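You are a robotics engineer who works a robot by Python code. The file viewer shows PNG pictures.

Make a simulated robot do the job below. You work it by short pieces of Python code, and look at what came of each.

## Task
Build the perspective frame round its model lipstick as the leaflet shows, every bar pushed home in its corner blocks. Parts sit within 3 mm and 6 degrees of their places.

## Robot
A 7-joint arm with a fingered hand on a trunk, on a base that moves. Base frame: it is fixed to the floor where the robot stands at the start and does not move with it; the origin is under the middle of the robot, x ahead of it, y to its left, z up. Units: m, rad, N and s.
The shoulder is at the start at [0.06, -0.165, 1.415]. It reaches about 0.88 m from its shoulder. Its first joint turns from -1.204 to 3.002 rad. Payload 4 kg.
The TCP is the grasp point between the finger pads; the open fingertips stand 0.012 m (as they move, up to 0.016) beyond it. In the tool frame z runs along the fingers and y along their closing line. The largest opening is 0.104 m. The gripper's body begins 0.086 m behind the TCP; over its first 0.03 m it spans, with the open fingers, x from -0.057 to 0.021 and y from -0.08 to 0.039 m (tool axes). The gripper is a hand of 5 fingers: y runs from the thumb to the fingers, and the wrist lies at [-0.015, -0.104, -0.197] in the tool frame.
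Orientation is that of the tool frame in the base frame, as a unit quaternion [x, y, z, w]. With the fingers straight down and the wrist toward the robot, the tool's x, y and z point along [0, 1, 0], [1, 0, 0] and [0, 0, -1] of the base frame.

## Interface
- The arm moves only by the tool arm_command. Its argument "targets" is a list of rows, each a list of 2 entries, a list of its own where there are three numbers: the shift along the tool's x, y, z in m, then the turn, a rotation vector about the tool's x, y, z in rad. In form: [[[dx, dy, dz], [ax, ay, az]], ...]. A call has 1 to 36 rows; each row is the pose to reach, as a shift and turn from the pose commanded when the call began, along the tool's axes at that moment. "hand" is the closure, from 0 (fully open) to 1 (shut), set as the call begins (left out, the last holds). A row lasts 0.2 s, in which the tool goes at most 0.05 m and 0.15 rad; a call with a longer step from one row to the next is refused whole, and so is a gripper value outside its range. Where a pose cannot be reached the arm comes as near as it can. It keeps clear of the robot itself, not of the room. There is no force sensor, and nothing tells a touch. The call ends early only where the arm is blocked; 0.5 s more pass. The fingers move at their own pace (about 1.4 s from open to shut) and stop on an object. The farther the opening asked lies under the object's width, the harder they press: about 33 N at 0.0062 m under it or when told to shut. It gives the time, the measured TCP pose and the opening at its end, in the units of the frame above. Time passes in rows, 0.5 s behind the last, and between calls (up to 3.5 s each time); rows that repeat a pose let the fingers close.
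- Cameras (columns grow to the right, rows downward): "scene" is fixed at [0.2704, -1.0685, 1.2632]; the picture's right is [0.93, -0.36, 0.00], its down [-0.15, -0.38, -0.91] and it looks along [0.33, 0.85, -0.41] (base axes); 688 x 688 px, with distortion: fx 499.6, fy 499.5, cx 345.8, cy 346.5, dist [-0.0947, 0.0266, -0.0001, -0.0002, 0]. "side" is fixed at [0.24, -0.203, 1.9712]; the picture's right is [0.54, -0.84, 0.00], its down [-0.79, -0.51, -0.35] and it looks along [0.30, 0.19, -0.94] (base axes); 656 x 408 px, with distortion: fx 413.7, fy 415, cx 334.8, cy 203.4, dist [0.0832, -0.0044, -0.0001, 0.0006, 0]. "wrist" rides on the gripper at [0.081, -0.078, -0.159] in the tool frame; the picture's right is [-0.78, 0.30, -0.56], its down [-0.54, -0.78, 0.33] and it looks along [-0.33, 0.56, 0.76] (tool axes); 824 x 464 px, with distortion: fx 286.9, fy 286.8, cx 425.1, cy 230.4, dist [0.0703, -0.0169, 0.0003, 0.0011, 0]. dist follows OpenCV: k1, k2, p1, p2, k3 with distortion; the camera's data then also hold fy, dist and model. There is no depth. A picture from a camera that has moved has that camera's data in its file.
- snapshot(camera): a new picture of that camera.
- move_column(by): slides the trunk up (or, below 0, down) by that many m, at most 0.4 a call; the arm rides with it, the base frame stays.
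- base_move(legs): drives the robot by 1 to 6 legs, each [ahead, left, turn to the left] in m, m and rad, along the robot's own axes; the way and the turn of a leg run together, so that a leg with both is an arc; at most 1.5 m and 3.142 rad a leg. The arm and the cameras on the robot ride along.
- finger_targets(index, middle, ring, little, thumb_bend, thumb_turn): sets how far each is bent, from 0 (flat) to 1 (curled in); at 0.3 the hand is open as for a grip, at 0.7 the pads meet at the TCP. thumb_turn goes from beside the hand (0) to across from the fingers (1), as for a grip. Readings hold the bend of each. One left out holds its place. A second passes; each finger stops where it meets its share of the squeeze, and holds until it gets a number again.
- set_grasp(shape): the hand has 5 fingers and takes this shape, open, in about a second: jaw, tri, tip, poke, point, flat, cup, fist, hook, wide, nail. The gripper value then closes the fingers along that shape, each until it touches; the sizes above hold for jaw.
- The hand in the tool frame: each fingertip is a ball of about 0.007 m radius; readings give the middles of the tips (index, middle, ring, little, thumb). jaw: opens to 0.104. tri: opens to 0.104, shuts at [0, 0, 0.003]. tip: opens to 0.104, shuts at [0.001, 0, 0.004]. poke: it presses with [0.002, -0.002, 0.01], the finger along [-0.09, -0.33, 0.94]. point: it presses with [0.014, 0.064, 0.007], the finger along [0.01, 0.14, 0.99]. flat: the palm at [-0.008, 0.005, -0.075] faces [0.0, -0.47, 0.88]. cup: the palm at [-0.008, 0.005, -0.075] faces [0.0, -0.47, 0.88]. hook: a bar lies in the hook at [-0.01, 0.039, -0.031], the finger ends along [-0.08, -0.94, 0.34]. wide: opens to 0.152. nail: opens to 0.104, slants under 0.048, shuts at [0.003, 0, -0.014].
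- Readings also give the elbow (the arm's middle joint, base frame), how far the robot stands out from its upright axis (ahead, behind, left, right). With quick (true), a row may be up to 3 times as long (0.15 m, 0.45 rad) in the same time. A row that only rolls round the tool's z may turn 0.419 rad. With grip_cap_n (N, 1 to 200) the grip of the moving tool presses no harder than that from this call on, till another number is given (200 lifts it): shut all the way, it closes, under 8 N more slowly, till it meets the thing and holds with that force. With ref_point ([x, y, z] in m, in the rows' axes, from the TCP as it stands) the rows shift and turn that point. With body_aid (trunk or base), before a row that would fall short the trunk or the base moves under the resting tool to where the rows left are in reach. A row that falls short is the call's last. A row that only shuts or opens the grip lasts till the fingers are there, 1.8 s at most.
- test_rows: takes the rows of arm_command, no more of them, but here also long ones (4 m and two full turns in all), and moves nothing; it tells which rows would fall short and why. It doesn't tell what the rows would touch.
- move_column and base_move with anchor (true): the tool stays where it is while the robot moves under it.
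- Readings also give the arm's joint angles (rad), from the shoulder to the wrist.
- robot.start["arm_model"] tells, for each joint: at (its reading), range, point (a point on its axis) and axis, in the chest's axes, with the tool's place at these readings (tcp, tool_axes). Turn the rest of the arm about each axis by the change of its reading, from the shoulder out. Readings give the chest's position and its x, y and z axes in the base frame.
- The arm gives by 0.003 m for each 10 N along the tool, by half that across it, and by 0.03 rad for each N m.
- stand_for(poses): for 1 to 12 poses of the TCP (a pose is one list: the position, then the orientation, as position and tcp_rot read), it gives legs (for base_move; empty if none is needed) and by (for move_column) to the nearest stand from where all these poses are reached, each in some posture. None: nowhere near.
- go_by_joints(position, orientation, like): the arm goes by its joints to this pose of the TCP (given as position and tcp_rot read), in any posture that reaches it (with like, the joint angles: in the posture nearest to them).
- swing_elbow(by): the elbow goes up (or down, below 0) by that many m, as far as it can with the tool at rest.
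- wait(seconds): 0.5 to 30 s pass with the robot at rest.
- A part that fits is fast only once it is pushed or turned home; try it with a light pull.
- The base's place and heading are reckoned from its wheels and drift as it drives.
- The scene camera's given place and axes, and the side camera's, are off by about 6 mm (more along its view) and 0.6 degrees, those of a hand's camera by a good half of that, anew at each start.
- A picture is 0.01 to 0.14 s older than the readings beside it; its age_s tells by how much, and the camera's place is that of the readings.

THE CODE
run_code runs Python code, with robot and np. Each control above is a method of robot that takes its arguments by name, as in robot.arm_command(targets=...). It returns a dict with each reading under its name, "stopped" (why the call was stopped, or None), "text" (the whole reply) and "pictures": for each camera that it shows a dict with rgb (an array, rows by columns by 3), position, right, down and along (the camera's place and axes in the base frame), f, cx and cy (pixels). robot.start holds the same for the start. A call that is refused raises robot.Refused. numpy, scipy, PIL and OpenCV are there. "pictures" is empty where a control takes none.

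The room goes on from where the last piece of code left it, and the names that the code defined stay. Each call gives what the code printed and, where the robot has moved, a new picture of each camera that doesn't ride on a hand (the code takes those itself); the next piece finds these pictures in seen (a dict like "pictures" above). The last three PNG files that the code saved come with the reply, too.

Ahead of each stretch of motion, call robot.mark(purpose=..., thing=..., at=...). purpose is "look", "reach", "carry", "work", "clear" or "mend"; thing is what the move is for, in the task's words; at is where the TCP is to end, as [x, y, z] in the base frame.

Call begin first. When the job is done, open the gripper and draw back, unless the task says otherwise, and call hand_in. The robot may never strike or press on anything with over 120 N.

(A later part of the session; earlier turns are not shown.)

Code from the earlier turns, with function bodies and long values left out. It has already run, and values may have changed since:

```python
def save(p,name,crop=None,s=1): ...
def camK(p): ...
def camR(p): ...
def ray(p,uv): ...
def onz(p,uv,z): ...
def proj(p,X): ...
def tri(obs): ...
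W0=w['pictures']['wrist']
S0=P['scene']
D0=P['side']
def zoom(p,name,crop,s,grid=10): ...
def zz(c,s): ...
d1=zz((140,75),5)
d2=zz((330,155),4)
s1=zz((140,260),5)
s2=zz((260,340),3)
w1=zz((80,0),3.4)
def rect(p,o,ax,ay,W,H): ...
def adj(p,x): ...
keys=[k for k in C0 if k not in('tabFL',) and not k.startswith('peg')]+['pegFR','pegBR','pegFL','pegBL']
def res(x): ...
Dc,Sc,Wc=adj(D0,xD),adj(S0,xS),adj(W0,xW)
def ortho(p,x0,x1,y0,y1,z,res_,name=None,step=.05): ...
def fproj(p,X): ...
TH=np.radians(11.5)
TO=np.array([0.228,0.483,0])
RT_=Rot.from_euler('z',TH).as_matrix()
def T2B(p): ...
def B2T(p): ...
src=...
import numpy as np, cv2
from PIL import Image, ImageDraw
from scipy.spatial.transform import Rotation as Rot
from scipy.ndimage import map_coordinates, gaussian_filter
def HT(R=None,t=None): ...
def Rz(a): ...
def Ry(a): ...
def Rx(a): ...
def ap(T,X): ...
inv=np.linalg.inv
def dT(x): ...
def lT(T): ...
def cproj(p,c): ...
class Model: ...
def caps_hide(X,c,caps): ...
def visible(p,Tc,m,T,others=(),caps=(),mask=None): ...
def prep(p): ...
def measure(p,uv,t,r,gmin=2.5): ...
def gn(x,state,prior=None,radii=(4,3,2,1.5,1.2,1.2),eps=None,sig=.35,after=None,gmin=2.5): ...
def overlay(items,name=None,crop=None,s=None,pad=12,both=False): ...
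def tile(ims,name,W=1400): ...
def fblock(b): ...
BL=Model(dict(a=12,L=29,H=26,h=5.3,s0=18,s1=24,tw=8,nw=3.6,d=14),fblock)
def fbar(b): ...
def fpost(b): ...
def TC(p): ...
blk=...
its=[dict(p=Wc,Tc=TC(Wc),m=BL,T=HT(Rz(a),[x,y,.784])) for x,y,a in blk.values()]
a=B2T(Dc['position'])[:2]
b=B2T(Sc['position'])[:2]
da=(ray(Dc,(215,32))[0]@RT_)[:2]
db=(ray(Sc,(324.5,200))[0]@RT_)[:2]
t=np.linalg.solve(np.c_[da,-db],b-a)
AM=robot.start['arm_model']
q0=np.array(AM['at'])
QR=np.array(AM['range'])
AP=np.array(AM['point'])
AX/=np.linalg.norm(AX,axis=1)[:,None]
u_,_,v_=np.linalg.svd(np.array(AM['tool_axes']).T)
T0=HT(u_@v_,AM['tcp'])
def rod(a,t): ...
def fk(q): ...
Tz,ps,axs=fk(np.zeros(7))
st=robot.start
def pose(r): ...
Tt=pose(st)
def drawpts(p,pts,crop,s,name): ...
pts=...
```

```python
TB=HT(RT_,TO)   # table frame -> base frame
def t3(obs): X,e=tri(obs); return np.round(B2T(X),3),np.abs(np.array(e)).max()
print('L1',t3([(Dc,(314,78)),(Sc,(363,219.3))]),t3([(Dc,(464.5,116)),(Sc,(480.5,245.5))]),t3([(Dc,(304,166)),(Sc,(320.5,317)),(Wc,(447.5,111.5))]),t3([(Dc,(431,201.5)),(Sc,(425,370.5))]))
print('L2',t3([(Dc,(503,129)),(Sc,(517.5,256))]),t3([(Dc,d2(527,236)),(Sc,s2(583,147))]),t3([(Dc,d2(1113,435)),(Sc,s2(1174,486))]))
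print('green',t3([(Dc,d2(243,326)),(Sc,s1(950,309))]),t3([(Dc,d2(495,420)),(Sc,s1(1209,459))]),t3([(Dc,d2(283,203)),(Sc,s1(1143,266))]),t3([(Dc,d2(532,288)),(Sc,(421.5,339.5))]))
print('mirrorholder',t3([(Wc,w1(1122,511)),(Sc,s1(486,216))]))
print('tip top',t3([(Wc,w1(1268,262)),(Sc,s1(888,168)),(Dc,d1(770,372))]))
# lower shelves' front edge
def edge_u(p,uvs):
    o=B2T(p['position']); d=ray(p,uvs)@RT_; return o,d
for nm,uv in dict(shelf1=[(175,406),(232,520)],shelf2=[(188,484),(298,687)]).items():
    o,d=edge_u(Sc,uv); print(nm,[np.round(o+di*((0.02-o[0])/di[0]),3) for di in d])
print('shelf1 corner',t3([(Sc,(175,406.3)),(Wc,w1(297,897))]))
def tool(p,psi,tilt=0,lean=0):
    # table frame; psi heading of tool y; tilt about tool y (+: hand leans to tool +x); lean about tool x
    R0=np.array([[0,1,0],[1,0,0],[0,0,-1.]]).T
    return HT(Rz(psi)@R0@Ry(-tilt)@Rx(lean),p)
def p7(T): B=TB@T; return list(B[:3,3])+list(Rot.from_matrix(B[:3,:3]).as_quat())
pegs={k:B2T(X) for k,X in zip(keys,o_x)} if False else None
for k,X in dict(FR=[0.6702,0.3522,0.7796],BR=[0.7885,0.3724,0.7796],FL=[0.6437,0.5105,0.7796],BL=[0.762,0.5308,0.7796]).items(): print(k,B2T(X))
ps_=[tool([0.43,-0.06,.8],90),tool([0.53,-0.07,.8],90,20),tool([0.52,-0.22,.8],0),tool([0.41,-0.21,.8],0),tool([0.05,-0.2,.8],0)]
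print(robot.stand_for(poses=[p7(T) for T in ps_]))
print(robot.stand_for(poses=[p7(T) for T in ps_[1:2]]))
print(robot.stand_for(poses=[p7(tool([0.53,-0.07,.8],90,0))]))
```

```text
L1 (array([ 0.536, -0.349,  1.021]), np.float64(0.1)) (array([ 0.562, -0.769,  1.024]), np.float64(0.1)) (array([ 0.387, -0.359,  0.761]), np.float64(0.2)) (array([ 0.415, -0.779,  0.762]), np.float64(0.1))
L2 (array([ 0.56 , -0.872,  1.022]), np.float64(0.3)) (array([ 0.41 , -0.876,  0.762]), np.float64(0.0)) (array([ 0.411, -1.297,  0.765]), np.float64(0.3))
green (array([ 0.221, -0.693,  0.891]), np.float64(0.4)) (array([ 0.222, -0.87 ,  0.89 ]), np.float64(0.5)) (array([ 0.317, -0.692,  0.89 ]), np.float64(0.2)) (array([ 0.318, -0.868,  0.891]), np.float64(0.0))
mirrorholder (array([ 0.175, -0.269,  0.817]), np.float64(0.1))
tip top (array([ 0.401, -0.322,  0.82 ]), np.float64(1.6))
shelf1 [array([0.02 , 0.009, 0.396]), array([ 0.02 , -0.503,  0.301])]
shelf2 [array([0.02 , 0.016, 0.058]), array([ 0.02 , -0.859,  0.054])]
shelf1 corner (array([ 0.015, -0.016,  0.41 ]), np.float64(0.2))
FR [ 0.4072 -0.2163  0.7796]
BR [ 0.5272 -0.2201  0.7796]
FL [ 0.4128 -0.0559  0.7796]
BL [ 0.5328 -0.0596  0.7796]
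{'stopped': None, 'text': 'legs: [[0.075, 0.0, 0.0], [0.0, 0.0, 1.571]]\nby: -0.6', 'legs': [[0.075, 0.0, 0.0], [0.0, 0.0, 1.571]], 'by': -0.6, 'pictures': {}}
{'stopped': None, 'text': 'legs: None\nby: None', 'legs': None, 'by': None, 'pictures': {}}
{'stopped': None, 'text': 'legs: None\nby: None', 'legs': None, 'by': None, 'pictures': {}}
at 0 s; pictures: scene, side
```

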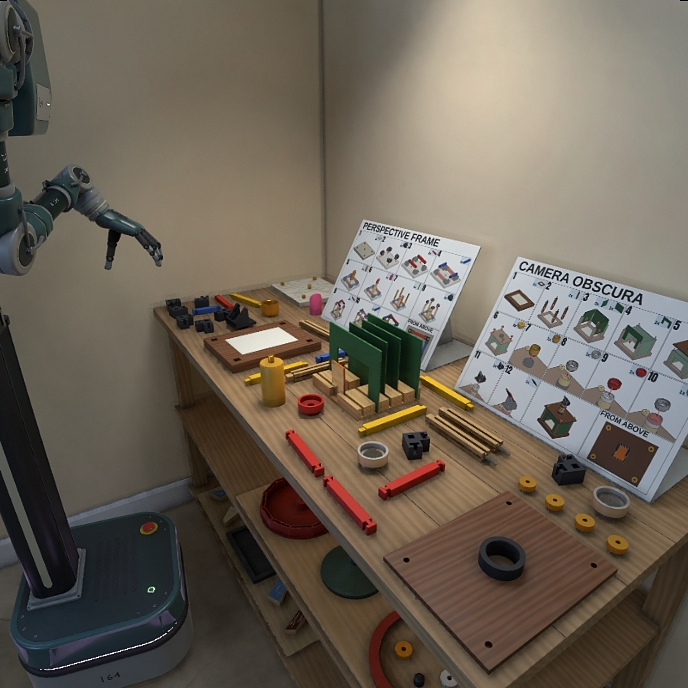

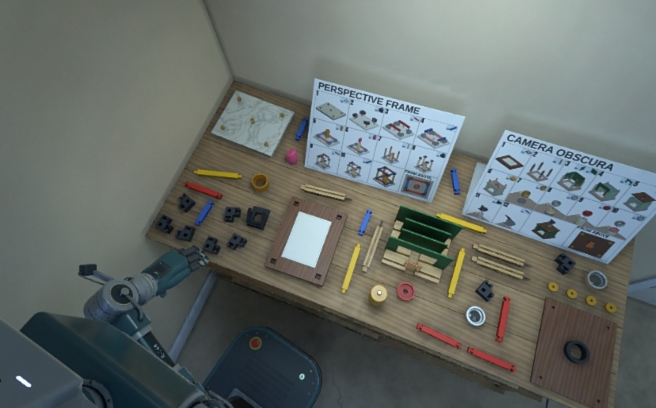

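```python
src2=r'''
SH=np.array([0.06,-0.165,0]); RZ0=Tz[:3,:3].copy(); WR=RZ0.T@(np.array([0.06,-0.165,-0.66])-Tz[:3,3])
def ry(a): c,s=np.cos(a),np.sin(a); return np.array([[c,0,s],[0,1,0],[-s,0,c]])
def ik_all(Tch,n=36):
    """tool in chest frame -> list of (swivel,q)"""
    W=ap(Tch,WR)-SH; D=np.linalg.norm(W); a=np.hypot(.02,.34); b=np.hypot(.02,.32)
    if D>=a+b-1e-4 or D<.1: return []
    q4=np.pi-np.arccos((a*a+b*b-D*D)/(2*a*b))+np.arctan(.02/.34)+np.arctan(.02/.32)
    e0=np.array([.02,0,-.34]); w0=e0+ry(-q4)@np.array([-.02,0,-.32])
    def fr(w,e): x=w/np.linalg.norm(w); y=e-x*(x@e); y/=np.linalg.norm(y); return np.c_[x,y,np.cross(x,y)]
    F0=fr(w0,e0); F1=fr(W,np.array([-0.3,-0.0,-1.])); out=[]
    sw=np.linspace(-np.pi,np.pi,n,endpoint=False)
    Ru=F1@Rot.from_rotvec(np.outer(sw,[1,0,0])).as_matrix()@F0.T
    A=-Rot.from_matrix(Ru).as_euler('YXZ'); Rw=np.transpose(Ru@ry(-q4),(0,2,1))@Tch[:3,:3]@RZ0.T; Bq=-Rot.from_matrix(Rw).as_euler('ZYZ')
    wr=lambda x:(x+np.pi)%(2*np.pi)-np.pi
    for s,a1,b1 in zip(sw,A,Bq):
        for aa in (a1,wr(np.array([a1[0]+np.pi,np.pi-a1[1],a1[2]+np.pi]))):
            for bb in (b1,wr(np.array([b1[0]+np.pi,-b1[1],b1[2]+np.pi]))):
                q=np.r_[aa,q4,bb]
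                if (q>QR[:,0]).all() and (q<QR[:,1]).all(): out.append((s,q))
    return out
def qmargin(q): return np.minimum(q-QR[:,0],QR[:,1]-q).min()
def seg(a,b,r,n): return [np.r_[np.array(a)*(1-t)+np.array(b)*t,r] for t in np.linspace(0,1,n)]
def hand_spheres(op=0.06):
    S=seg(WR,WR+np.array([0,.602,.799])*.065,.040,3)+seg([.084,-.083,-.168],[.09,-.094,-.185],.021,2)+seg([.03,-.09,-.16],[.08,-.085,-.17],.008,4)
    for x in(.008,-.016,-.042): S+=seg([x*.6-.005,-.045,-.115],[x,.025,-.075],.017,5)
    yf=op/2+.007
    for x in(.006,-.011):
        S+=seg([x,.03,-.068],[x,.024+yf*.65,-.032],.009,4)+seg([x,.024+yf*.65,-.032],[x,yf,.007],.0075,5)
    for x in(-.028,-.044): S+=seg([x,.03,-.068],[x,.024,-.032],.012,3)
    S+=seg([0,-.04,-.085],[0,-.02-yf*.55,-.05],.016,3)+seg([0,-.02-yf*.55,-.05],[0,-yf,.005],.009,6)
    return np.array(S)
def arm_spheres(q):
    T,ps,ax=fk(q); S=seg(ps[1],ps[3],.05,7)+seg(ps[3]-ax[3]*.03,ps[3]+ax[3]*.03,.052,2)+seg(ps[3],ps[4],.047,3)+seg(ps[4],ps[5],.038,7)+seg(ps[5]-ax[5]*.03,ps[5]+ax[5]*.03,.038,2)
    return np.array(S)
def box(lo,hi,T=None):
    lo,hi=np.array(lo,float),np.array(hi,float); return ((np.eye(4) if T is None else T)@HT(None,(lo+hi)/2),(hi-lo)/2)
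def leaf(LB,RB,LT):
    LB,RB,LT=map(np.array,(LB,RB,LT)); x=RB-LB; L=np.linalg.norm(x); x/=L; y=LT-LB; y-=x*(x@y); H=np.linalg.norm(y); y/=H
    return box([0,0,-.003],[L,H,.003],HT(np.c_[x,y,np.cross(x,y)],LB))
ENV=dict(wallL=box([-3,.019,0],[1,1,3]),wallB=box([.62,-3,0],[2,1,3]),table=box([0,-1.4,0],[.61,0,.758]),
 leaf1=leaf([.387,-.359,.761],[.415,-.779,.762],[.536,-.349,1.021]),leaf2=leaf([.41,-.876,.762],[.411,-1.297,.765],[.56,-.872,1.022]),
 green=box([.215,-.872,.76],[.322,-.69,.892]),rack=box([.16,-.872,.76],[.335,-.69,.79]),mirror=box([.18,-.80,.76],[.2,-.76,.83]),holder=box([.15,-.33,.76],[.225,-.255,.82]),
 cup=box([.25,-.28,.76],[.305,-.225,.80]),wood=box([.02,-.575,.76],[.265,-.38,.781]),case=box([.05,-.74,.76],[.1,-.69,.86]),tip=box([.372,-.335,.76],[.408,-.299,.822]),
 plate=box([.38,-.25,.76],[.56,-.025,.772]))
def clear(S,skip=(),env=None):
    out={}
    for k,(T,h) in (env or ENV).items():
        if k in skip: continue
        d=abs(ap(inv(T),S[:,:3]))-h; out[k]=(np.linalg.norm(np.maximum(d,0),axis=1)+np.minimum(d.max(1),0)-S[:,3]).min()
    return out
def worst(c,n=2): return [(k,round(float(v),3)) for k,v in sorted(c.items(),key=lambda kv:kv[1])[:n]]
def apS(T,S): return np.c_[ap(T,S[:,:3]),S[:,3]]
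def chest(u,v,th,z): return HT(Rz(th),[u,v,z])
def report(name,T,Ch,op=.06,skip=('table','plate')):
    Tch=inv(Ch)@T; sol=ik_all(Tch); D=np.linalg.norm(ap(Tch,WR)-SH); h=worst(clear(apS(T,hand_spheres(op)),skip))
    good=[(int(round(np.degrees(s))),q,min(clear(apS(Ch,arm_spheres(q))).values())) for s,q in sol if qmargin(q)>.12 and abs(s)<2.2]
    g=[x for x in good if x[2]>.01]
    txt=''
    for sg in(1,-1):
        gg=[x for x in g if np.sign(x[1][5])==sg]
        if gg: b=max(gg,key=lambda x:qmargin(x[1])-abs(x[0])/300); txt+=' | q6%+d sw %d..%d best %d %s c%.2f'%(sg,min(x[0] for x in gg),max(x[0] for x in gg),b[0],np.round(b[1],1),b[2])
    print(name,'D%.3f'%D,h,txt)
'''
open('kin.py','w').write(src2); exec(src2); print(WR)
import warnings; warnings.filterwarnings('ignore')
sol=ik_all(T0,72); print(min((np.abs(q-q0).max(),np.degrees(s)) for s,q in sol))
POS=dict(b2=tool([.05,-.118,.78],10.5),b2up=tool([.05,-.118,.86],10.5),b4=tool([.035,-.205,.78],91.5),b4up=tool([.035,-.205,.86],91.5),b5=tool([.08,-.26,.78],80.5),b6=tool([.15,-.21,.78],106,20),
 FL=tool([.413,-.064,.79],88),BL=tool([.525,-.068,.79],88,20),BR=tool([.519,-.213,.79],-2),FR=tool([.416,-.214,.79],-2),
 redB=tool([.53,-.14,.8],-2),bluL=tool([.473,-.058,.8],88,10),bluR=tool([.467,-.218,.8],88,15),upBL=tool([.525,-.068,.945],88,20),upBR=tool([.527,-.21,.945],88,20),
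 B3=tool([.274,-.608,.772],90),Y2=tool([.128,-.618,.772],90),case=tool([.075,-.715,.83],0),B2=tool([.505,-.3,.772],-90,-20),R2=tool([.039,-.907,.772],0,15))
for th in (60,80):
    print('---',th)
    Ch=chest(-.255,-.30,th,1.23)
    for k,T in POS.items(): report(k,T,Ch,.03 if k[:3] in('red','blu','B2','B3') else .06)
```

```text
[-0.015  -0.1045 -0.1972]
(np.float64(0.01391024872855412), np.float64(-4.999999999999995))
--- 60
b2 D0.311 [('wallL', 0.045), ('holder', 0.107)]  | q6+1 sw -120..20 best 0 [-0.5  0.  -0.3  2.3  2.5  1.5 -2.1] c0.12 | q6-1 sw -110..20 best 0 [-0.5  0.  -0.3  2.3 -0.6 -1.5  1. ] c0.12
b2up D0.251 [('wallL', 0.045), ('holder', 0.128)] 
b4 D0.287 [('holder', 0.087), ('wood', 0.127)]  | q6+1 sw -120..0 best 0 [-0.6 -0.2  0.6  2.4 -2.4  1.4  2. ] c0.13 | q6-1 sw -120..0 best 0 [-0.6 -0.2  0.6  2.4  0.7 -1.4 -1.1] c0.13
b4up D0.220 [('holder', 0.111), ('wood', 0.148)] 
b5 D0.301 [('holder', 0.013), ('wood', 0.074)]  | q6+1 sw -50..-10 best -10 [-0.7 -0.2  0.8  2.3 -2.3  1.4  2.1] c0.13 | q6-1 sw -50..-10 best -10 [-0.7 -0.2  0.8  2.3  0.9 -1.4 -1.1] c0.13
b6 D0.334 [('holder', -0.007), ('cup', 0.079)]  | q6+1 sw -120..10 best -10 [-0.5 -0.   0.7  2.2 -2.2  1.3  1.6] c0.10 | q6-1 sw -120..10 best -10 [-0.5 -0.   0.7  2.2  0.9 -1.3 -1.5] c0.10
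FL D0.584 [('wallL', 0.026), ('wallB', 0.147)]  | q6+1 sw -120..120 best -30 [ 0.3  0.7  0.1  1.1 -2.   1.2  2.2] c0.11 | q6-1 sw -110..120 best -60 [ 0.4  1.  -0.4  1.1  1.6 -0.9 -0.9] c0.13
BL D0.625 [('wallL', 0.029), ('wallB', 0.052)]  | q6+1 sw -120..120 best -30 [ 0.5  0.8 -0.   0.8 -2.   0.9  1.8] c0.10 | q6-1 sw -110..120 best 0 [ 0.6  0.6  0.4  0.8  0.7 -1.1 -1.4] c0.11
BR D0.562 [('wallB', 0.044), ('leaf1', 0.09)]  | q6+1 sw -120..120 best -110 [ 1.2  1.3 -1.9  1.2 -2.3  0.7 -1.5] c0.11 | q6-1 sw -120..120 best -90 [ 0.5  1.3 -0.9  1.2  0.7 -0.8  1.4] c0.10
FR D0.474 [('tip', 0.038), ('cup', 0.065)]  | q6+1 sw -110..120 best 70 [ 0.8 -0.1  1.5  1.7  2.6  1.   2.7] c0.05 | q6-1 sw -110..120 best 0 [ 0.1  0.3  0.6  1.7 -0.1 -1.3  0.5] c0.06
redB D0.586 [('wallB', 0.043), ('wallL', 0.045)]  | q6+1 sw -120..120 best -100 [ 1.1  1.2 -1.6  1.1 -2.3  0.8 -1.7] c0.13 | q6-1 sw -120..120 best 0 [ 0.5  0.5  0.5  1.1 -0.1 -1.1  0.5] c0.10
bluL D0.605 [('wallL', 0.029), ('wallB', 0.096)]  | q6+1 sw -120..120 best -40 [ 0.5  0.8 -0.1  1.  -1.9  1.   2.1] c0.12 | q6-1 sw -110..120 best -30 [ 0.5  0.8  0.   1.   1.1 -1.1 -1.1] c0.12
bluR D0.561 [('leaf1', 0.038), ('tip', 0.056)]  | q6+1 sw -110..120 best -40 [-0.1  0.9  0.4  1.2 -1.8  1.   1.9] c0.02 | q6-1 sw -110..120 best -40 [-0.1  0.9  0.4  1.2  1.3 -1.  -1.2] c0.02
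upBL D0.581 [('wallL', 0.029), ('wallB', 0.052)]  | q6+1 sw -100..120 best -40 [ 0.6  1.  -0.1  1.1 -2.   1.1  2.2] c0.09 | q6-1 sw -100..120 best -60 [ 0.7  1.2 -0.5  1.1  1.4 -0.9 -0.9] c0.09
upBR D0.560 [('wallB', 0.05), ('leaf1', 0.068)]  | q6+1 sw -120..120 best -60 [-0.2  1.3  0.3  1.2 -1.5  1.   2. ] c0.07 | q6-1 sw -110..120 best -60 [-0.2  1.3  0.3  1.2  1.6 -1.  -1.1] c0.08
B3 D0.593 [('green', -0.01), ('wood', -0.002)]  | q6+1 sw -100..-20 best -40 [-0.8  0.6  1.3  1.  -1.7  1.7  1.2] c0.02 | q6-1 sw -100..-20 best -40 [-0.8  0.6  1.3  1.   1.5 -1.7 -1.9] c0.02
Y2 D0.522 [('wood', -0.004), ('case', 0.026)]  | q6+1 sw -50..-40 best -40 [-0.8  0.2  1.5  1.4 -1.7  1.8  1.2] c0.06 | q6-1 sw -50..-40 best -40 [-0.8  0.2  1.5  1.4  1.4 -1.8 -2. ] c0.06
case D0.451 [('case', -0.008), ('rack', 0.051)]  | q6+1 sw -50..120 best -10 [-0.4 -0.1  2.2  1.8 -2.2  1.6  2.2] c0.14 | q6-1 sw -50..120 best -10 [-0.4 -0.1  2.2  1.8  1.  -1.6 -1. ] c0.14
B2 D0.592 [('leaf1', 0.015), ('tip', 0.015)]  | q6+1 sw -120..120 best 30 [ 0.5  0.3  0.9  1.   2.2  1.4 -1.3] c0.08 | q6-1 sw -100..120 best 30 [ 0.5  0.3  0.9  1.  -1.  -1.4  1.9] c0.08
R2 D0.601 [('rack', 0.068), ('case', 0.095)]  | q6+1 sw -60..120 best -20 [-0.7  0.1  2.2  1.  -2.1  1.2  1.6] c0.15 | q6-1 sw -60..120 best -20 [-0.7  0.1  2.2  1.   1.1 -1.2 -1.5] c0.15
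--- 80
b2 D0.281 [('wallL', 0.045), ('holder', 0.107)]  | q6+1 sw -30..10 best 0 [-0.7 -0.   0.1  2.4  2.6  1.4 -2. ] c0.13 | q6-1 sw -100..10 best 0 [-0.7 -0.   0.1  2.4 -0.6 -1.4  1.2] c0.13
b2up D0.212 [('wallL', 0.045), ('holder', 0.128)] 
b4 D0.289 [('holder', 0.087), ('wood', 0.127)]  | q6+1 sw -40..-30 best -30 [-0.9 -0.2  0.7  2.4 -2.2  1.1  2.1] c0.13 | q6-1 sw -40..-30 best -30 [-0.9 -0.2  0.7  2.4  1.  -1.1 -1. ] c0.13
b4up D0.223 [('holder', 0.111), ('wood', 0.148)] 
b5 D0.314 [('holder', 0.013), ('wood', 0.074)]  | q6+1 sw -40..-40 best -40 [-0.9 -0.3  0.9  2.3 -2.   1.1  2.1] c0.13 | q6-1 sw -40..-40 best -40 [-0.9 -0.3  0.9  2.3  1.1 -1.1 -1. ] c0.13
b6 D0.338 [('holder', -0.007), ('cup', 0.079)]  | q6+1 sw -50..-10 best -30 [-0.8 -0.1  0.9  2.2 -2.   1.1  1.6] c0.10 | q6-1 sw -50..-10 best -30 [-0.8 -0.1  0.9  2.2  1.1 -1.1 -1.5] c0.10
FL D0.571 [('wallL', 0.026), ('wallB', 0.147)]  | q6+1 sw -110..120 best -40 [-0.3  0.9  0.6  1.2 -1.8  1.1  2.2] c0.13 | q6-1 sw -110..120 best -40 [-0.3  0.9  0.6  1.2  1.4 -1.1 -1. ] c0.13
BL D0.612 [('wallL', 0.029), ('wallB', 0.052)]  | q6+1 sw -120..120 best -30 [-0.1  0.9  0.6  0.9 -1.9  0.9  1.8] c0.10 | q6-1 sw -100..120 best 0 [ 0.2  0.7  0.9  0.9  0.8 -1.1 -1.5] c0.11
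BR D0.554 [('wallB', 0.044), ('leaf1', 0.09)]  | q6+1 sw -120..120 best -70 [-0.8  1.   0.6  1.3 -2.5  0.9 -2. ] c0.10 | q6-1 sw -120..120 best 0 [-0.   0.5  1.1  1.3  0.1 -1.1  0.3] c0.08
FR D0.464 [('tip', 0.038), ('cup', 0.065)]  | q6+1 sw -120..70 best -70 [-1.   0.8  0.7  1.7 -2.7  1.  -1.8] c0.13 | q6-1 sw -120..70 best -10 [-0.3  0.3  1.   1.7  0.1 -1.3  0.5] c0.07
redB D0.570 [('wallB', 0.043), ('wallL', 0.045)]  | q6+1 sw -120..110 best -90 [-0.6  1.3  0.2  1.2 -2.3  0.8 -1.7] c0.13 | q6-1 sw -120..110 best 0 [ 0.1  0.6  0.9  1.2 -0.  -1.2  0.5] c0.09
bluL D0.591 [('wallL', 0.029), ('wallB', 0.096)]  | q6+1 sw -120..120 best -30 [-0.1  0.8  0.7  1.1 -1.9  1.1  2. ] c0.12 | q6-1 sw -110..120 best -30 [-0.1  0.8  0.7  1.1  1.2 -1.1 -1.1] c0.12
bluR D0.563 [('leaf1', 0.038), ('tip', 0.056)]  | q6+1 sw -120..120 best -20 [-0.4  0.6  1.2  1.2 -2.   1.3  1.7] c0.03 | q6-1 sw -100..120 best -20 [-0.4  0.6  1.2  1.2  1.2 -1.3 -1.4] c0.03
upBL D0.567 [('wallL', 0.029), ('wallB', 0.052)]  | q6+1 sw -120..120 best -30 [-0.2  1.   0.8  1.2 -2.   1.2  2.1] c0.10 | q6-1 sw -110..120 best -30 [-0.2  1.   0.8  1.2  1.2 -1.2 -1. ] c0.10
upBR D0.562 [('wallB', 0.05), ('leaf1', 0.068)]  | q6+1 sw -120..120 best -20 [-0.4  0.9  1.3  1.2 -2.   1.4  1.8] c0.07 | q6-1 sw -100..120 best -20 [-0.4  0.9  1.3  1.2  1.2 -1.4 -1.3] c0.07
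B3 D0.634 [('green', -0.01), ('wood', -0.002)]  | q6+1 sw -50..120 best -30 [-0.8  0.4  1.8  0.7 -1.9  1.8  1. ] c0.02 | q6-1 sw -50..120 best -30 [-0.8  0.4  1.8  0.7  1.2 -1.8 -2.2] c0.02
Y2 D0.569 [('wood', -0.004), ('case', 0.026)]  | q6+1 sw -60..120 best -50 [-0.9 -0.   1.7  1.2 -1.7  1.8  1. ] c0.06 | q6-1 sw -60..-40 best -50 [-0.9 -0.   1.7  1.2  1.5 -1.8 -2.1] c0.06
case D0.506 [('case', -0.008), ('rack', 0.051)]  | q6+1 sw -30..120 best -30 [-0.6 -0.2  2.4  1.5 -2.   1.5  2.2] c0.14 | q6-1 sw -30..120 best -30 [-0.6 -0.2  2.4  1.5  1.1 -1.5 -1. ] c0.14
B2 D0.582 [('leaf1', 0.015), ('tip', 0.015)]  | q6+1 sw -120..120 best 60 [ 0.6  0.5  1.7  1.1  1.9  1.1 -1.5] c0.08 | q6-1 sw -110..120 best 60 [ 0.6  0.5  1.7  1.1 -1.3 -1.1  1.6] c0.08
R2 D0.656 [('rack', 0.068), ('case', 0.095)]  | q6+1 sw -30..-30 best -30 [-1.   0.1  2.4  0.4 -1.9  1.1  1.4] c0.15 | q6-1 sw -30..-30 best -30 [-1.   0.1  2.4  0.4  1.3 -1.1 -1.8] c0.15
at 0 s; pictures: none, as the robot has not moved
```

```python
import time
src3=r'''
class G: pass
def mkpath(T0,wps,vl=.046,va=.138):
    """wps: (T, blend radius m, speed share). Flowing rows from T0."""
    Ts=[T0]+[w[0] for w in wps]; Pn=np.array([T[:3,3] for T in Ts]); Rs=Rot.from_matrix([T[:3,:3] for T in Ts])
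    from scipy.spatial.transform import Slerp
    sl=Slerp(np.arange(len(Ts)),Rs); L=np.linalg.norm(np.diff(Pn,axis=0),axis=1)+1e-9
    lin=lambda s:np.stack([np.interp(s,np.arange(len(Ts)),Pn[:,i]) for i in range(3)],-1)
    s=np.linspace(0,len(wps),200*len(wps)+1); X=lin(s); Q=sl(s).as_quat()
    for i in range(1,len(wps)):
        r=wps[i-1][1]
        if r<=0: continue
        a,b=min(r/L[i-1],.5),min(r/L[i],.5); m=(s>=i-a)&(s<=i+b); t=np.where(s[m]<i,.5*(s[m]-i+a)/a,.5+.5*(s[m]-i)/b)[:,None]
        X[m]=(1-t)**2*lin(i-a)+2*t*(1-t)*Pn[i]+t*t*lin(i+b)
        va_,vb_=(Rs[i].inv()*sl(i-a)).as_rotvec(),(Rs[i].inv()*sl(i+b)).as_rotvec(); Q[m]=(Rs[i]*Rot.from_rotvec((1-t)**2*va_+t*t*vb_)).as_quat()
    R=Rot.from_quat(Q); ds=np.maximum(np.linalg.norm(np.diff(X,axis=0),axis=1)/vl,(R[:-1].inv()*R[1:]).magnitude()/va)+1e-9
    v=np.array([wps[min(int(x),len(wps)-1)][2] for x in (s[1:]+s[:-1])/2],float); v=np.r_[.12,np.minimum(v[1:],v[:-1]),.08]; v[0]=min(v[0],v[1]); v[-1]=min(v[-1],v[-2]); acc=.4
    for i in range(1,len(v)): v[i]=min(v[i],np.sqrt(v[i-1]**2+2*acc*ds[i-1]))
    for i in range(len(v)-2,-1,-1): v[i]=min(v[i],np.sqrt(v[i+1]**2+2*acc*.8*ds[i]))
    t=np.r_[0,np.cumsum(ds/((v[1:]+v[:-1])/2))]; n=max(1,int(np.ceil(t[-1]))); k=np.interp(np.linspace(0,t[-1],n+1)[1:],t,np.arange(len(t)))
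    s2=Slerp(np.arange(len(t)),R)
    return [HT(s2(x).as_matrix(),[np.interp(x,np.arange(len(t)),X[:,i]) for i in range(3)]) for x in k]
def rows(T0,Ts): return [[[float(a) for a in lT(inv(T0)@T)[:3]],[float(a) for a in lT(inv(T0)@T)[3:]]] for T in Ts]
def note(r):
    G.r=r; G.meas=pose(r); G.q=np.array(r['joint angles']); G.log.append((r['t'],G.cmd.copy(),G.meas.copy(),G.q,r['gripper_width'],r['bend'],r['fingertips'],r['shape']))
def desc(T):
    R=T[:3,:3]; psi=np.degrees(np.arctan2(R[1,1],R[0,1])); e=Rot.from_matrix(tool([0,0,0],psi)[:3,:3].T@R).as_euler('XYZ',degrees=True)
    return '%s psi %.1f tilt %.1f lean %.1f'%(np.round(T[:3,3],4),psi,-e[1],e[0])
def now(): return inv(G.TB)@G.cmd
def err(): return (G.meas[:3,3]-G.cmd[:3,3])@G.TB[:3,:3]*1000, np.degrees(Rot.from_matrix(G.meas[:3,:3]@G.cmd[:3,:3].T).as_rotvec()@G.TB[:3,:3])
def status():
    e=err(); r=G.r; print('t%.1f'%r['t'],desc(inv(G.TB)@G.meas),'| err mm',np.round(e[0],1),'deg',np.round(e[1],2),'| w %.4f'%r['gripper_width'],'q',np.round(G.q,2),'elb',np.round(ap(inv(G.TB),r['elbow']),2),'zc %.3f'%r['chest position'][2],r['stopped'] or '')
def Chest():
    u,_,vt=np.linalg.svd(np.array(G.r['chest axes']).T); return inv(G.TB)@HT(u@vt,G.r['chest position'])
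def check(Ts,op=.06,skip=('table','plate'),held=None,arm=True):
    Ch=Chest(); hs=hand_spheres(op); q=G.q.copy(); H={};A={};mg=9;Dm=[]
    if held is not None: hs=np.r_[hs,held]
    for T in Ts:
        for k,v in clear(apS(T,hs),skip).items(): H[k]=min(H.get(k,9),v)
        Tch=inv(Ch)@T; Dm.append(np.linalg.norm(ap(Tch,WR)-SH))
        if not arm: continue
        sol=ik_all(Tch,72)
        if not sol: mg=-1; continue
        q=min(sol,key=lambda s:((s[1]-q)**2).sum()+.02/max(qmargin(s[1]),.01))[1]; mg=min(mg,qmargin(q))
        for k,v in clear(apS(Ch,arm_spheres(q))).items(): A[k]=min(A.get(k,9),v)
    print('  rows',len(Ts),'hand',worst(H,3),'arm',worst(A),'qmargin %.2f'%mg,'D %.3f..%.3f'%(min(Dm),max(Dm)),'qend',np.round(q,1))
    return min(H.values()),mg
def go(wps,hand=None,dry=False,op=.06,skip=('table','plate'),chk=True,held=None,hold=0,minc=0.002,**kw):
    wps=[w if isinstance(w,tuple) else (w,.03,1.) for w in wps]
    Ts=mkpath(now(),wps); Ts+=[Ts[-1]]*hold
    if chk or dry:
        c,mg=check(Ts,op,skip,held); tr=robot.test_rows(targets=rows(now(),Ts[:36] if len(Ts)<=36 else Ts[1::2]+[Ts[-1]]))
        if dry: print('  test:',tr['text']); return Ts
        G.tr=tr
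        if c<minc: raise RuntimeError('clearance')
        if not okrows(tr): raise RuntimeError(tr['text'])
    return run(Ts,hand,**kw)
def run(Ts,hand=None,quiet=False,**kw):
    while Ts:
        part,Ts=Ts[:36],Ts[36:]; a=dict(targets=rows(now(),part),**kw)
        if hand is not None: a['hand']=float(hand)
        r=robot.arm_command(**a); G.cmd=G.TB@part[-1]; note(r)
        if r['stopped']: print('STOPPED',r['text']); status(); raise RuntimeError('stopped')
    if not quiet: status()
    return r
def mark(purpose,thing,T): robot.mark(purpose=purpose,thing=thing,at=[float(x) for x in (G.TB@T)[:3,3]])
def up(T,dz,du=0,dv=0): return HT(None,[du,dv,dz])@T
def shot(name):
    p=robot.snapshot(camera='wrist')['pictures']['wrist']; p=dict(p); p['name']=name; p['cmd']=G.cmd.copy(); p['meas']=G.meas.copy(); p['tips']=np.array(G.r['fingertips']); p['w']=G.r['gripper_width']; p['TB']=G.TB.copy(); G.pics[name]=p; return p
'''
open('mot.py','w').write(src3); exec(src3)
G.TB=TB.copy(); G.log=[]; G.pics={}; G.cmd=HT(tool([0,0,0],0)[:3,:3],[0.2045,0.2363,0.9612]); note(robot.start); status()
H1=tool([0.05,-0.20,0.93],70)
Ts=go([H1],dry=True,op=.1)
print(robot.test_rows(targets=rows(now(),Ts)))
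print(robot.test_rows(targets=[[[0,.6,0],[0,0,0]]]))
```

```text
t0.0 [-0.0722 -0.2368  0.9615] psi -11.5 tilt -0.0 lean -0.0 | err mm [0.1 0.3 0.3] deg [0. 0. 0.] | w 0.1035 q [-0.18 -0.2  -1.32  1.7  -0.84 -1.61  1.15] elb [-0.33 -0.5   1.09] zc 1.415 
  rows 13 hand [('wallL', 0.13), ('holder', 0.15), ('wood', 0.183)] arm [('wallL', 0.199), ('case', 0.269)] qmargin 0.21 D 0.458..0.525 qend [ 0.6 -0.1 -1.4  1.4  0.6 -0.9 -0. ]
  test: every row is in reach
fingertips at the last pose, as now bent (base frame): [[0.32, 0.355, 0.927], [0.337, 0.354, 0.926], [0.353, 0.351, 0.93], [0.368, 0.347, 0.949], [0.308, 0.238, 0.928]]
{'stopped': None, 'text': 'every row is in reach\nfingertips at the last pose, as now bent (base frame): [[0.32, 0.355, 0.927], [0.337, 0.354, 0.926], [0.353, 0.351, 0.93], [0.368, 0.347, 0.949], [0.308, 0.238, 0.928]]', 'every row is in reach': '', 'fingertips at the last pose, as now bent (base frame)': [[0.32, 0.355, 0.927], [0.337, 0.354, 0.926], [0.353, 0.351, 0.93], [0.368, 0.347, 0.949], [0.308, 0.238, 0.928]], 'pictures': {}}
{'stopped': None, 'text': 'would fall short: row 1 (row 1: joint 2 at its end (1 is at the shoulder); short by 0.183 m and 0.0 rad; no clear posture reaches the last pose from here; it does with the base 0.141 m ahead and 0.141 to the left; with body_aid the robot looks for a place from which the rows are in reach)\nfingertips at the last pose, as now bent (base frame): [[0.863, 0.242, 0.958], [0.864, 0.225, 0.957], [0.864, 0.208, 0.961], [0.862, 0.193, 0.98], [0.746, 0.236, 0.959]]', 'would fall short': 'row 1 (row 1: joint 2 at its end (1 is at the shoulder); short by 0.183 m and 0.0 rad; no clear posture reaches the last pose from here; it does with the base 0.141 m ahead and 0.141 to the left; with body_aid the robot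 looks for a place from which the rows are in reach)', 'fingertips at the last pose, as now bent (base frame)': [[0.863, 0.242, 0.958], [0.864, 0.225, 0.957], [0.864, 0.208, 0.961], [0.862, 0.193, 0.98], [0.746, 0.236, 0.959]], 'pictures': {}}
at 0 s; pictures: scene, side
```

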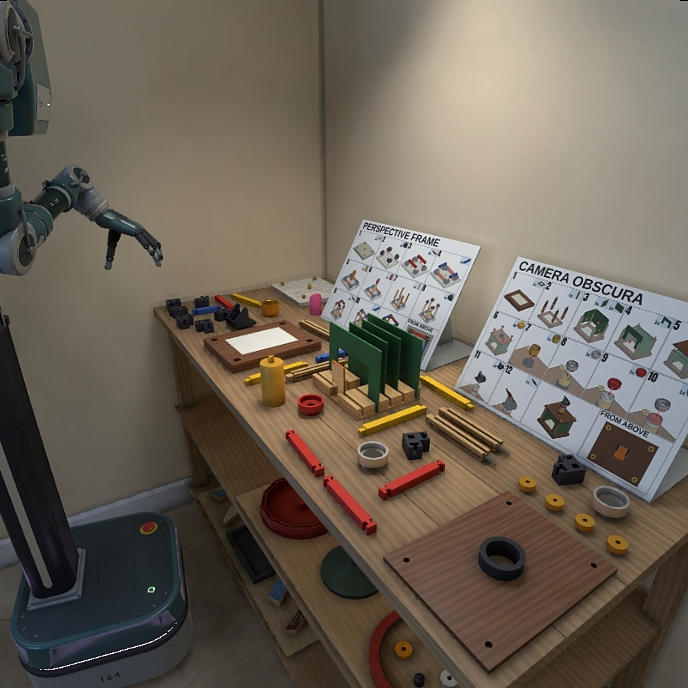

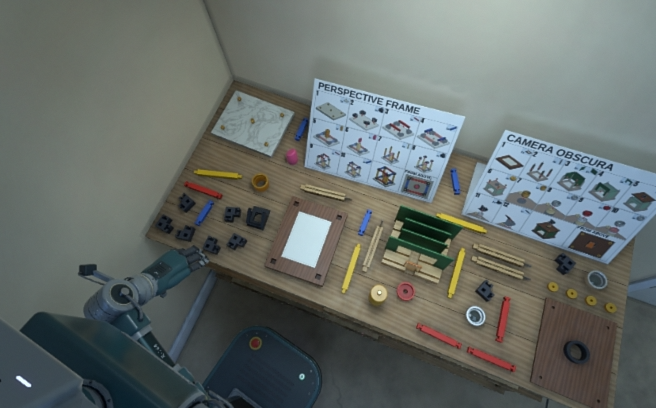

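```python
def okrows(tr): return 'every row is in reach' in tr['text']
print('estop',tri([(Sc,(148,526.5)),(Dc,(256,343)),(Wc,(291,393))]))
ims=[ortho(Dc,-0.3,0.45,-0.35,0.35,0.28,0.0012),ortho(Sc,-0.3,0.45,-0.35,0.35,0.28,0.0012)]
for im in ims:
    d=ImageDraw.Draw(im); c=np.array([0.35,0.45])/0.0012; r=0.24/0.0012; d.ellipse([c[0]-r,c[1]-r,c[0]+r,c[1]+r],outline=(255,0,0))
tile(ims,'a.png')
names=list(blk); TW0=TC(Wc)
def stt(x): return [dict(p=Wc,Tc=TW0,m=BL,v=x[18:],T=HT(Rz(x[3*i+2]),[x[3*i],x[3*i+1],.784])) for i in range(6)]
def aft(x): BL.v=x[18:].copy(); BL.build()
v0=BL.v.copy()
x,info=gn(np.r_[np.array([blk[k] for k in names]).ravel(),BL.v],stt,prior=lambda x:(x[18:]-v0)/2,radii=(2.5,2,1.5,1.2,1.2),after=aft)
print(BL.par(),{k:v for k,v in info.items() if k!='sd'})
OBJ={k:inv(TB)@stt(x)[i]['T'] for i,k in enumerate(names)}
def yaw(T): return np.degrees(np.arctan2(T[1,0],T[0,0]))
for k,T in OBJ.items(): print(k,T[:3,3],round(yaw(T),1))
```

```text
estop (array([0.1234, 0.1119, 0.24  ]), [array([0.1, 0.5]), array([-0.7, -0.4]), array([0.9, 0.2])])
{'a': np.float64(11.79), 'L': np.float64(29.58), 'H': np.float64(25.87), 'h': np.float64(5.23), 's0': np.float64(17.49), 's1': np.float64(24.34), 'tw': np.float64(8.38), 'nw': np.float64(3.61), 'd': np.float64(15.82)} {'n': 2161, 'N': 2361, 'inl': 1967, 'med': 0.112}
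b1 [ 0.0446 -0.0356  0.784 ] -96.6
b2 [ 0.041  -0.1213  0.784 ] 8.2
b3 [ 0.1388 -0.0758  0.784 ] 71.2
b4 [ 0.0346 -0.197   0.784 ] -88.3
b5 [ 0.0856 -0.2611  0.784 ] 173.4
b6 [ 0.1564 -0.2062  0.784 ] -162.4
at 0 s; pictures: a.png
```

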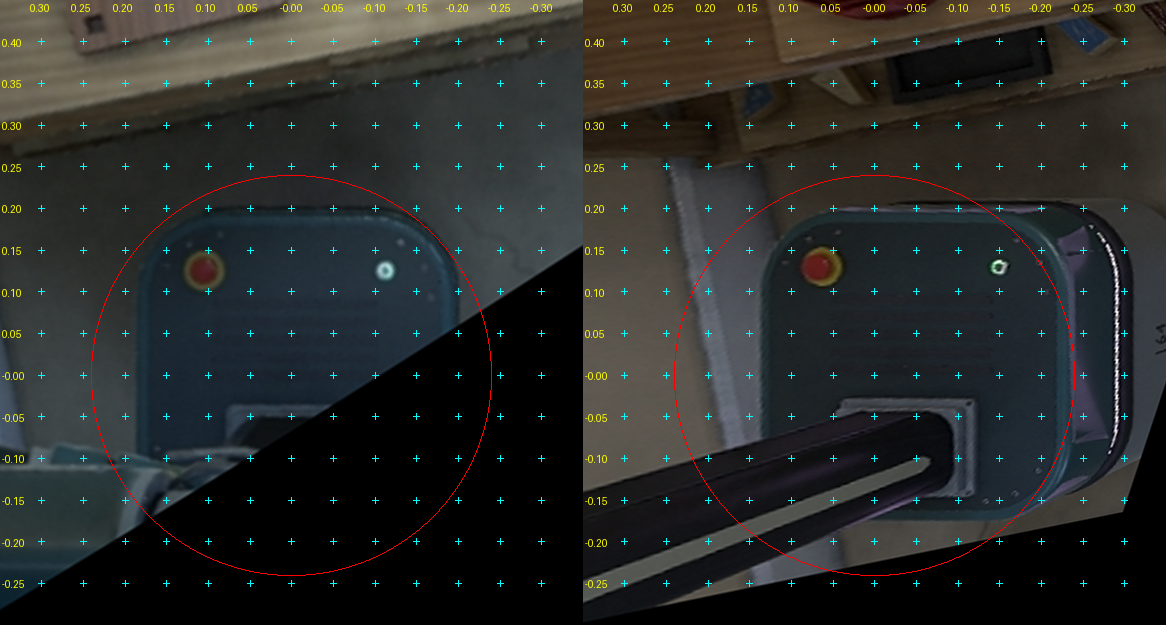

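```python
G.pics['W0']=dict(W0,name='W0',cmd=G.cmd.copy(),meas=G.meas.copy(),tips=np.array(robot.start['fingertips']),w=.1035,TB=G.TB.copy())
H1=tool([0.035,-0.206,0.92],91.7)
mark('reach','corner block',tool([0.035,-0.206,0.779],91.7))
r=robot.set_grasp(shape='tri'); note(r); print(r['fingertips'],r['bend'],r['gripper_width'])
r=go([H1],hand=.38,op=.1); print(r['fingertips'],r['bend'],r['robot x, y, heading'])
p=shot('h1'); save(p,'a.png',s=1.5)
```

```text
[[0.0096, 0.0579, 0.0024], [-0.0089, 0.0588, 0.0039], [-0.0253, -0.0074, -0.0531], [-0.0372, -0.009, -0.0555], [0.0001, -0.0598, 0.0015]] [0.31, 0.3, 0.93, 0.92, 0.3, 0.97] 0.1019
  rows 16 hand [('wallL', 0.131), ('holder', 0.139), ('wood', 0.169)] arm [('wallL', 0.199), ('holder', 0.259)] qmargin 0.21 D 0.451..0.542 qend [ 0.7 -0.1 -1.5  1.3  1.  -0.9 -0.5]
t5.2 [ 0.0354 -0.2058  0.9202] psi 91.7 tilt -0.3 lean -0.0 | err mm [0.4 0.2 0.2] deg [0.03 0.34 0.01] | w 0.0634 q [ 0.78 -0.07 -1.61  1.35  1.06 -0.83 -0.44] elb [-0.05 -0.61  1.18] zc 1.415 
[[0.0081, 0.0387, 0.0037], [-0.0074, 0.0386, 0.004], [-0.0251, -0.0071, -0.0546], [-0.0371, -0.0081, -0.0617], [0.0005, -0.0407, 0.0033]] [0.45, 0.45, 0.95, 0.96, 0.46, 0.99] [-0.0026, 0.0018, -0.007]
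at 5 s; pictures: scene, side, a.png
```

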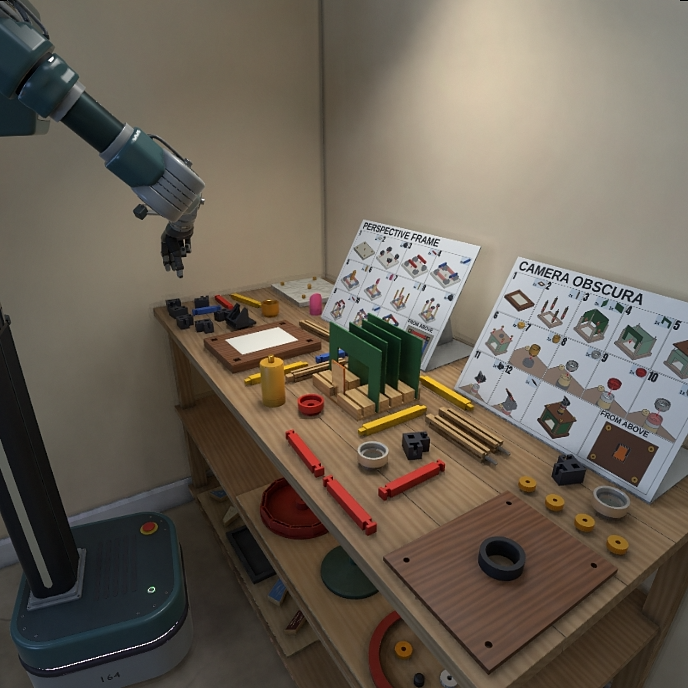

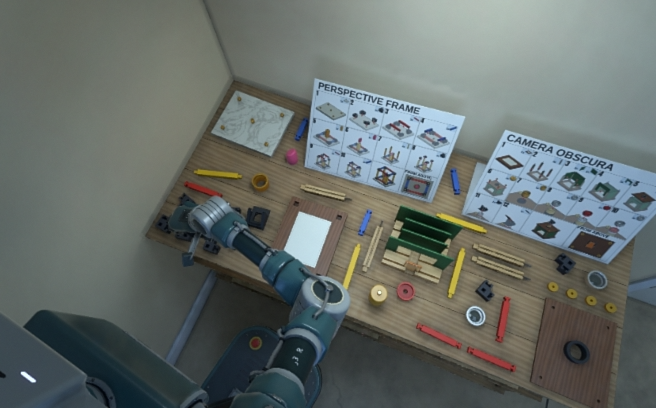

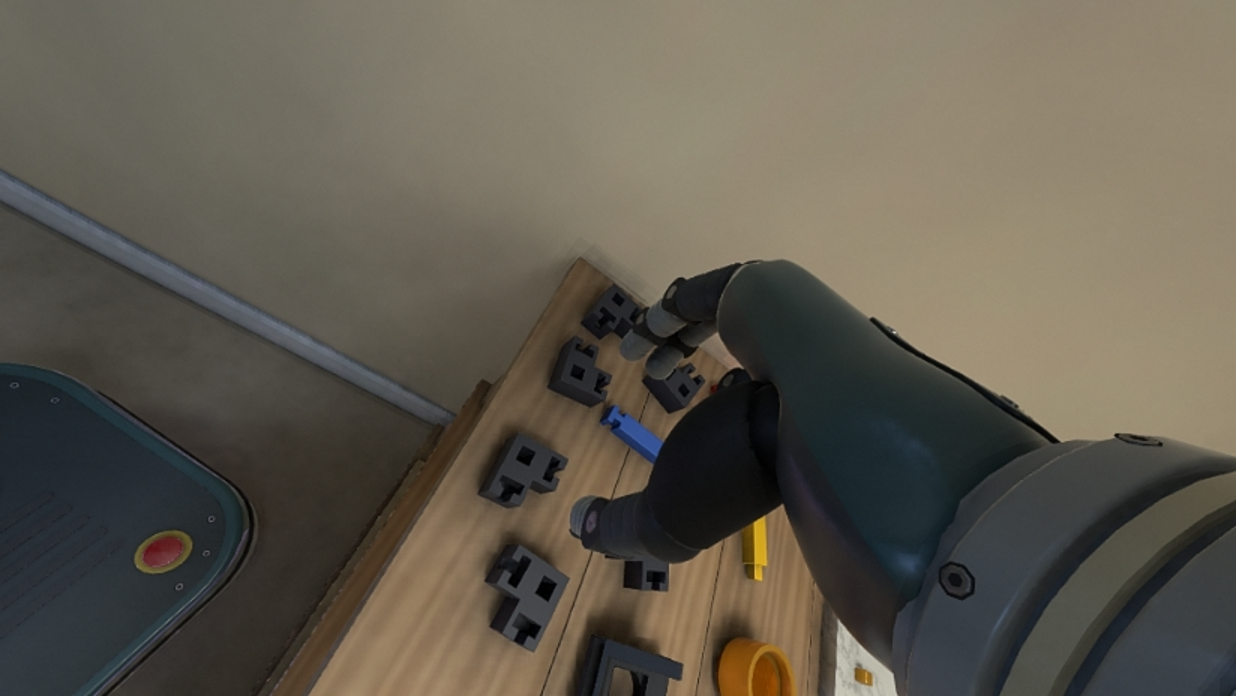

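```python
for k,p in G.pics.items(): M=inv(p['meas'])@TC(p); print(k,M[:3,3],Rot.from_matrix(M[:3,:3]).as_rotvec(),p['age_s'])
MOUNT=inv(G.pics['h1']['meas'])@TC(G.pics['h1'])
# mask of the rigid hand body in the wrist picture
def polymask(pts):
    m=np.zeros((464,824),'uint8'); cv2.fillPoly(m,[np.round(np.array(pts)/1.5).astype('int32')],1); return cv2.dilate(m,np.ones((5,5),'uint8'))>0
BODY=polymask([(716,310),(722,280),(750,258),(790,258),(830,285),(875,315),(1060,436),(1140,430),(1236,455),(1236,696),(893,696),(890,668),(830,610),(795,545),(775,500),(740,490),(740,380),(722,345)])
def hcaps(p,Tt):
    t=p['tips']; c=[]
    for i in (0,1):
        kn=np.array([t[i][0],.03,-.068]); pip=np.array([t[i][0],.021+t[i][1]*.68,-.033]); c+=[(t[i],pip,.0095),(pip,kn,.011)]
    th=t[4]; mid=np.array([0,-.02+th[1]*.55,-.05]); c+=[(th,mid,.0115),(mid,np.array([0,-.04,-.085]),.02)]
    return [(ap(Tt,a),ap(Tt,b),r) for a,b,r in c]
def view(p,xh=None,dv=None):
    """tool and camera pose in the table frame"""
    Tt=inv(p['TB'])@p['meas']
    if dv is not None: Tt=Tt@dT(dv)
    return Tt,Tt@MOUNT@dT(G.xh if xh is None else xh)
G.xh=np.zeros(6)
views=['W0','h1']
def stt(x):
    out=[]; Ts=[HT(Rz(x[3*i+2]),[x[3*i],x[3*i+1],x[18]]) for i in range(6)]
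    for j,vn in enumerate(views):
        p=G.pics[vn]; Tt,Tc=view(p,x[19:25],x[34+6*j:40+6*j]); cp=hcaps(p,Tt)
        out+=[dict(p=p,Tc=Tc,m=BL,v=x[25:34],T=T,caps=cp,mask=BODY) for T in Ts]
    return out
def aft(x): BL.v=x[25:34].copy(); BL.build()
v0=BL.v.copy()
def pri(x): return np.r_[x[19:22]/.003,x[22:25]/.005,(x[25:34]-v0)/1,(x[34:].reshape(-1,6)/[.0004,.0004,.0004,.002,.002,.002]).ravel()]
x0=np.r_[np.array([[OBJ[k][0,3],OBJ[k][1,3],yaw(OBJ[k])] for k in names]).ravel(),.784,np.zeros(6),BL.v,np.zeros(12)]
Mw=inv(TC(W0))@TC(Wc); x0[19:25]=lT(Mw); print(x0[19:25])
overlay(stt(x0)[6:],'a.png')
```

```text
W0 [ 0.0807 -0.078  -0.1583] [-0.6749  0.6712  2.507 ] 0.04
h1 [ 0.0814 -0.0793 -0.1581] [-0.6752  0.6742  2.5037] 0.037
[-0.0003  0.0013  0.0021  0.0009  0.0006  0.0022]
at 5 s; pictures: a.png
```

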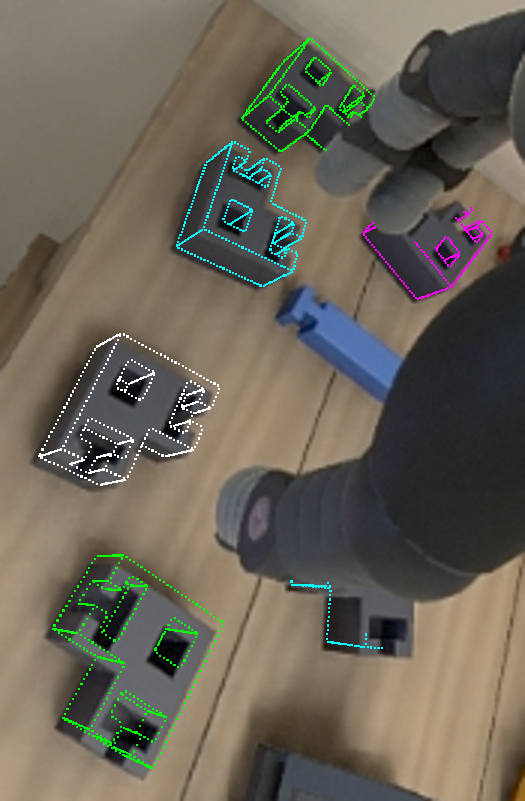

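```python
for i in range(3):
    s=robot.snapshot(camera='wrist'); p=s['pictures']['wrist']; M=inv(G.cmd)@TC(p); print(s['text'][:200],s['taken'],M[:3,3],Rot.from_matrix(M[:3,:3]).as_rotvec(),p['age_s'],np.abs(p['rgb'].astype(float)-G.pics['h1']['rgb']).mean())
for k,p in G.pics.items(): M=inv(p['cmd'])@TC(p); print(k,M[:3,3],Rot.from_matrix(M[:3,:3]).as_rotvec())
```

```text
taken  [ 0.0801 -0.0792 -0.1587] [-0.6681  0.6773  2.5063] 0.037 9.359042831436224
taken  [ 0.0801 -0.0792 -0.1587] [-0.6681  0.6773  2.5063] 0.037 6.840280102667113
taken  [ 0.0801 -0.0792 -0.1587] [-0.6681  0.6773  2.5063] 0.037 3.74786052058922
W0 [ 0.081  -0.078  -0.1586] [-0.6749  0.6712  2.507 ]
h1 [ 0.0801 -0.0792 -0.1587] [-0.6681  0.6773  2.5063]
at 5 s; pictures: none, as the robot has not moved
```

```python
MOUNT=inv(G.pics['W0']['cmd'])@TC(G.pics['W0'])
def shot(name,n=4):
    ps=[robot.snapshot(camera='wrist')['pictures']['wrist'] for i in range(n)]; p=dict(ps[-1])
    p['rgb']=np.clip(np.mean([q['rgb'].astype(float) for q in ps],0)+.5,0,255).astype('uint8')
    p.update(name=name,cmd=G.cmd.copy(),meas=G.meas.copy(),tips=np.array(G.r['fingertips']),w=G.r['gripper_width'],TB=G.TB.copy(),q=G.q.copy(),shape=G.r['shape']); G.pics[name]=p; return p
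shot('h1')
def view(p,xh=None,dv=None):
    Tt=inv(p['TB'])@TC(p)@inv(MOUNT)
    if dv is not None: Tt=Tt@dT(dv)
    return Tt,Tt@MOUNT@dT(G.xh if xh is None else xh)
x,info=gn(x0,stt,prior=pri,radii=(8,7,6,5,4,3,2,1.5,1.2,1.2),after=aft)
print(BL.par(),{k:v for k,v in info.items() if k!='sd'}); print('z',x[18],'xh',x[19:25],'dv',x[34:]); print(info['sd'][18:25])
print(x[:18].reshape(6,3))
overlay(stt(x)[6:],'a.png',both=True)
```

```text
{'a': np.float64(11.85), 'L': np.float64(29.81), 'H': np.float64(25.72), 'h': np.float64(5.25), 's0': np.float64(17.58), 's1': np.float64(24.46), 'tw': np.float64(8.43), 'nw': np.float64(3.62), 'd': np.float64(16.36)} {'n': 3843, 'N': 4255, 'inl': 3460, 'med': 0.124}
z 0.7850710403837433 xh [0.0022 0.0016 0.0009 0.0024 0.0023 0.0019] dv [-0.     -0.      0.0001 -0.0006  0.0004 -0.0001 -0.      0.     -0.0001 -0.     -0.0002  0.0002]
[0.0046 0.0018 0.0014 0.0024 0.003  0.0022 0.0039]
[[   0.0454   -0.0372  -96.5254]
 [   0.0419   -0.1233    8.2771]
 [   0.1402   -0.0774   71.275 ]
 [   0.0356   -0.1992  -88.464 ]
 [   0.0869   -0.2636  173.4465]
 [   0.1581   -0.2083 -162.4064]]
at 5 s; pictures: a.png
```

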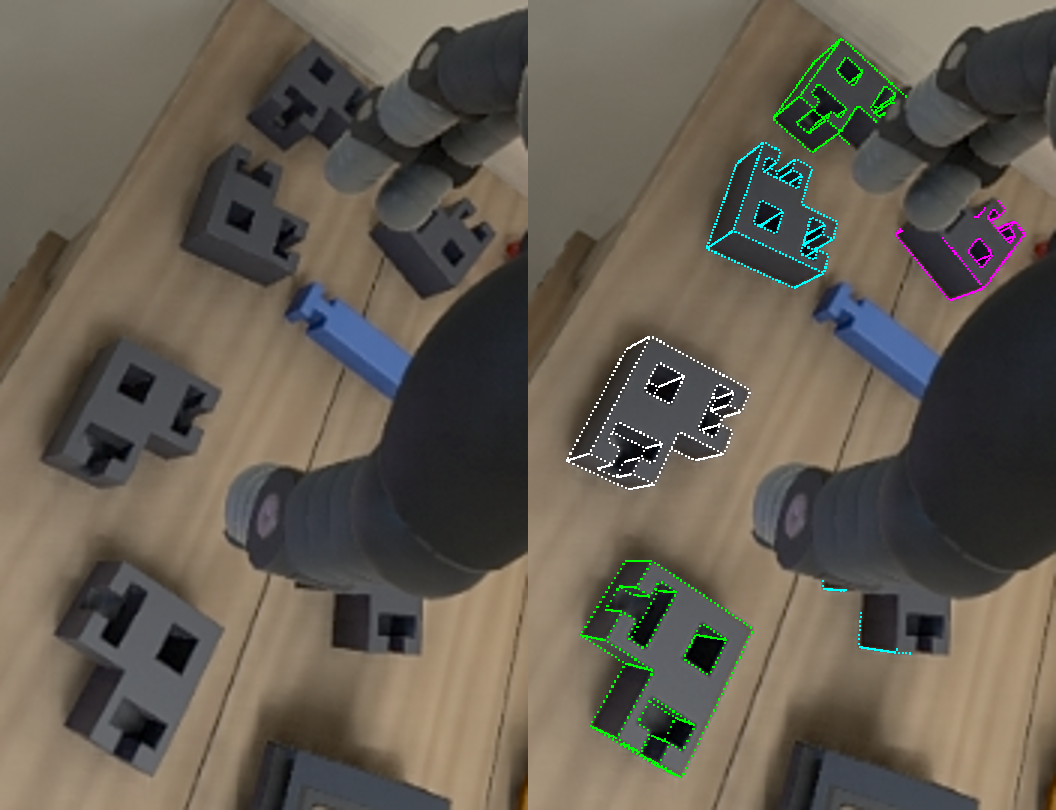

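```python
G.xh=x[19:25].copy(); OBJ={k:HT(Rz(x[3*i+2]),[x[3*i],x[3*i+1],x[18]]) for i,k in enumerate(names)}
def tipsim(p,crop,s,xh=None):
    Tm=MOUNT@dT(G.xh if xh is None else xh); g=(255*(np.asarray(p['rgb'])/255.)**.7).astype('uint8')
    im=Image.fromarray(g).crop(crop); im=im.resize((im.width*s,im.height*s),Image.BICUBIC); d=ImageDraw.Draw(im)
    for t in p['tips'][[0,1,2,4]]:
        c=ap(inv(Tm),t); n=c/np.linalg.norm(c); a=np.cross(n,[0,1,0]); a/=np.linalg.norm(a); b=np.cross(n,a)
        for an in np.arange(0,6.28,.15):
            u=(cproj(p,c+.007*(a*np.cos(an)+b*np.sin(an)))-crop[:2]+.5)*s; d.rectangle([u[0]-1,u[1]-1,u[0]+1,u[1]+1],fill=(0,255,0))
    return im
tile([tipsim(G.pics['W0'],(415,190,495,255),8),tipsim(G.pics['W0'],(355,345,435,410),8),tipsim(G.pics['h1'],(400,195,480,260),8),tipsim(G.pics['h1'],(365,315,445,380),8)],'a.png')
```

```text
at 5 s; pictures: a.png
```

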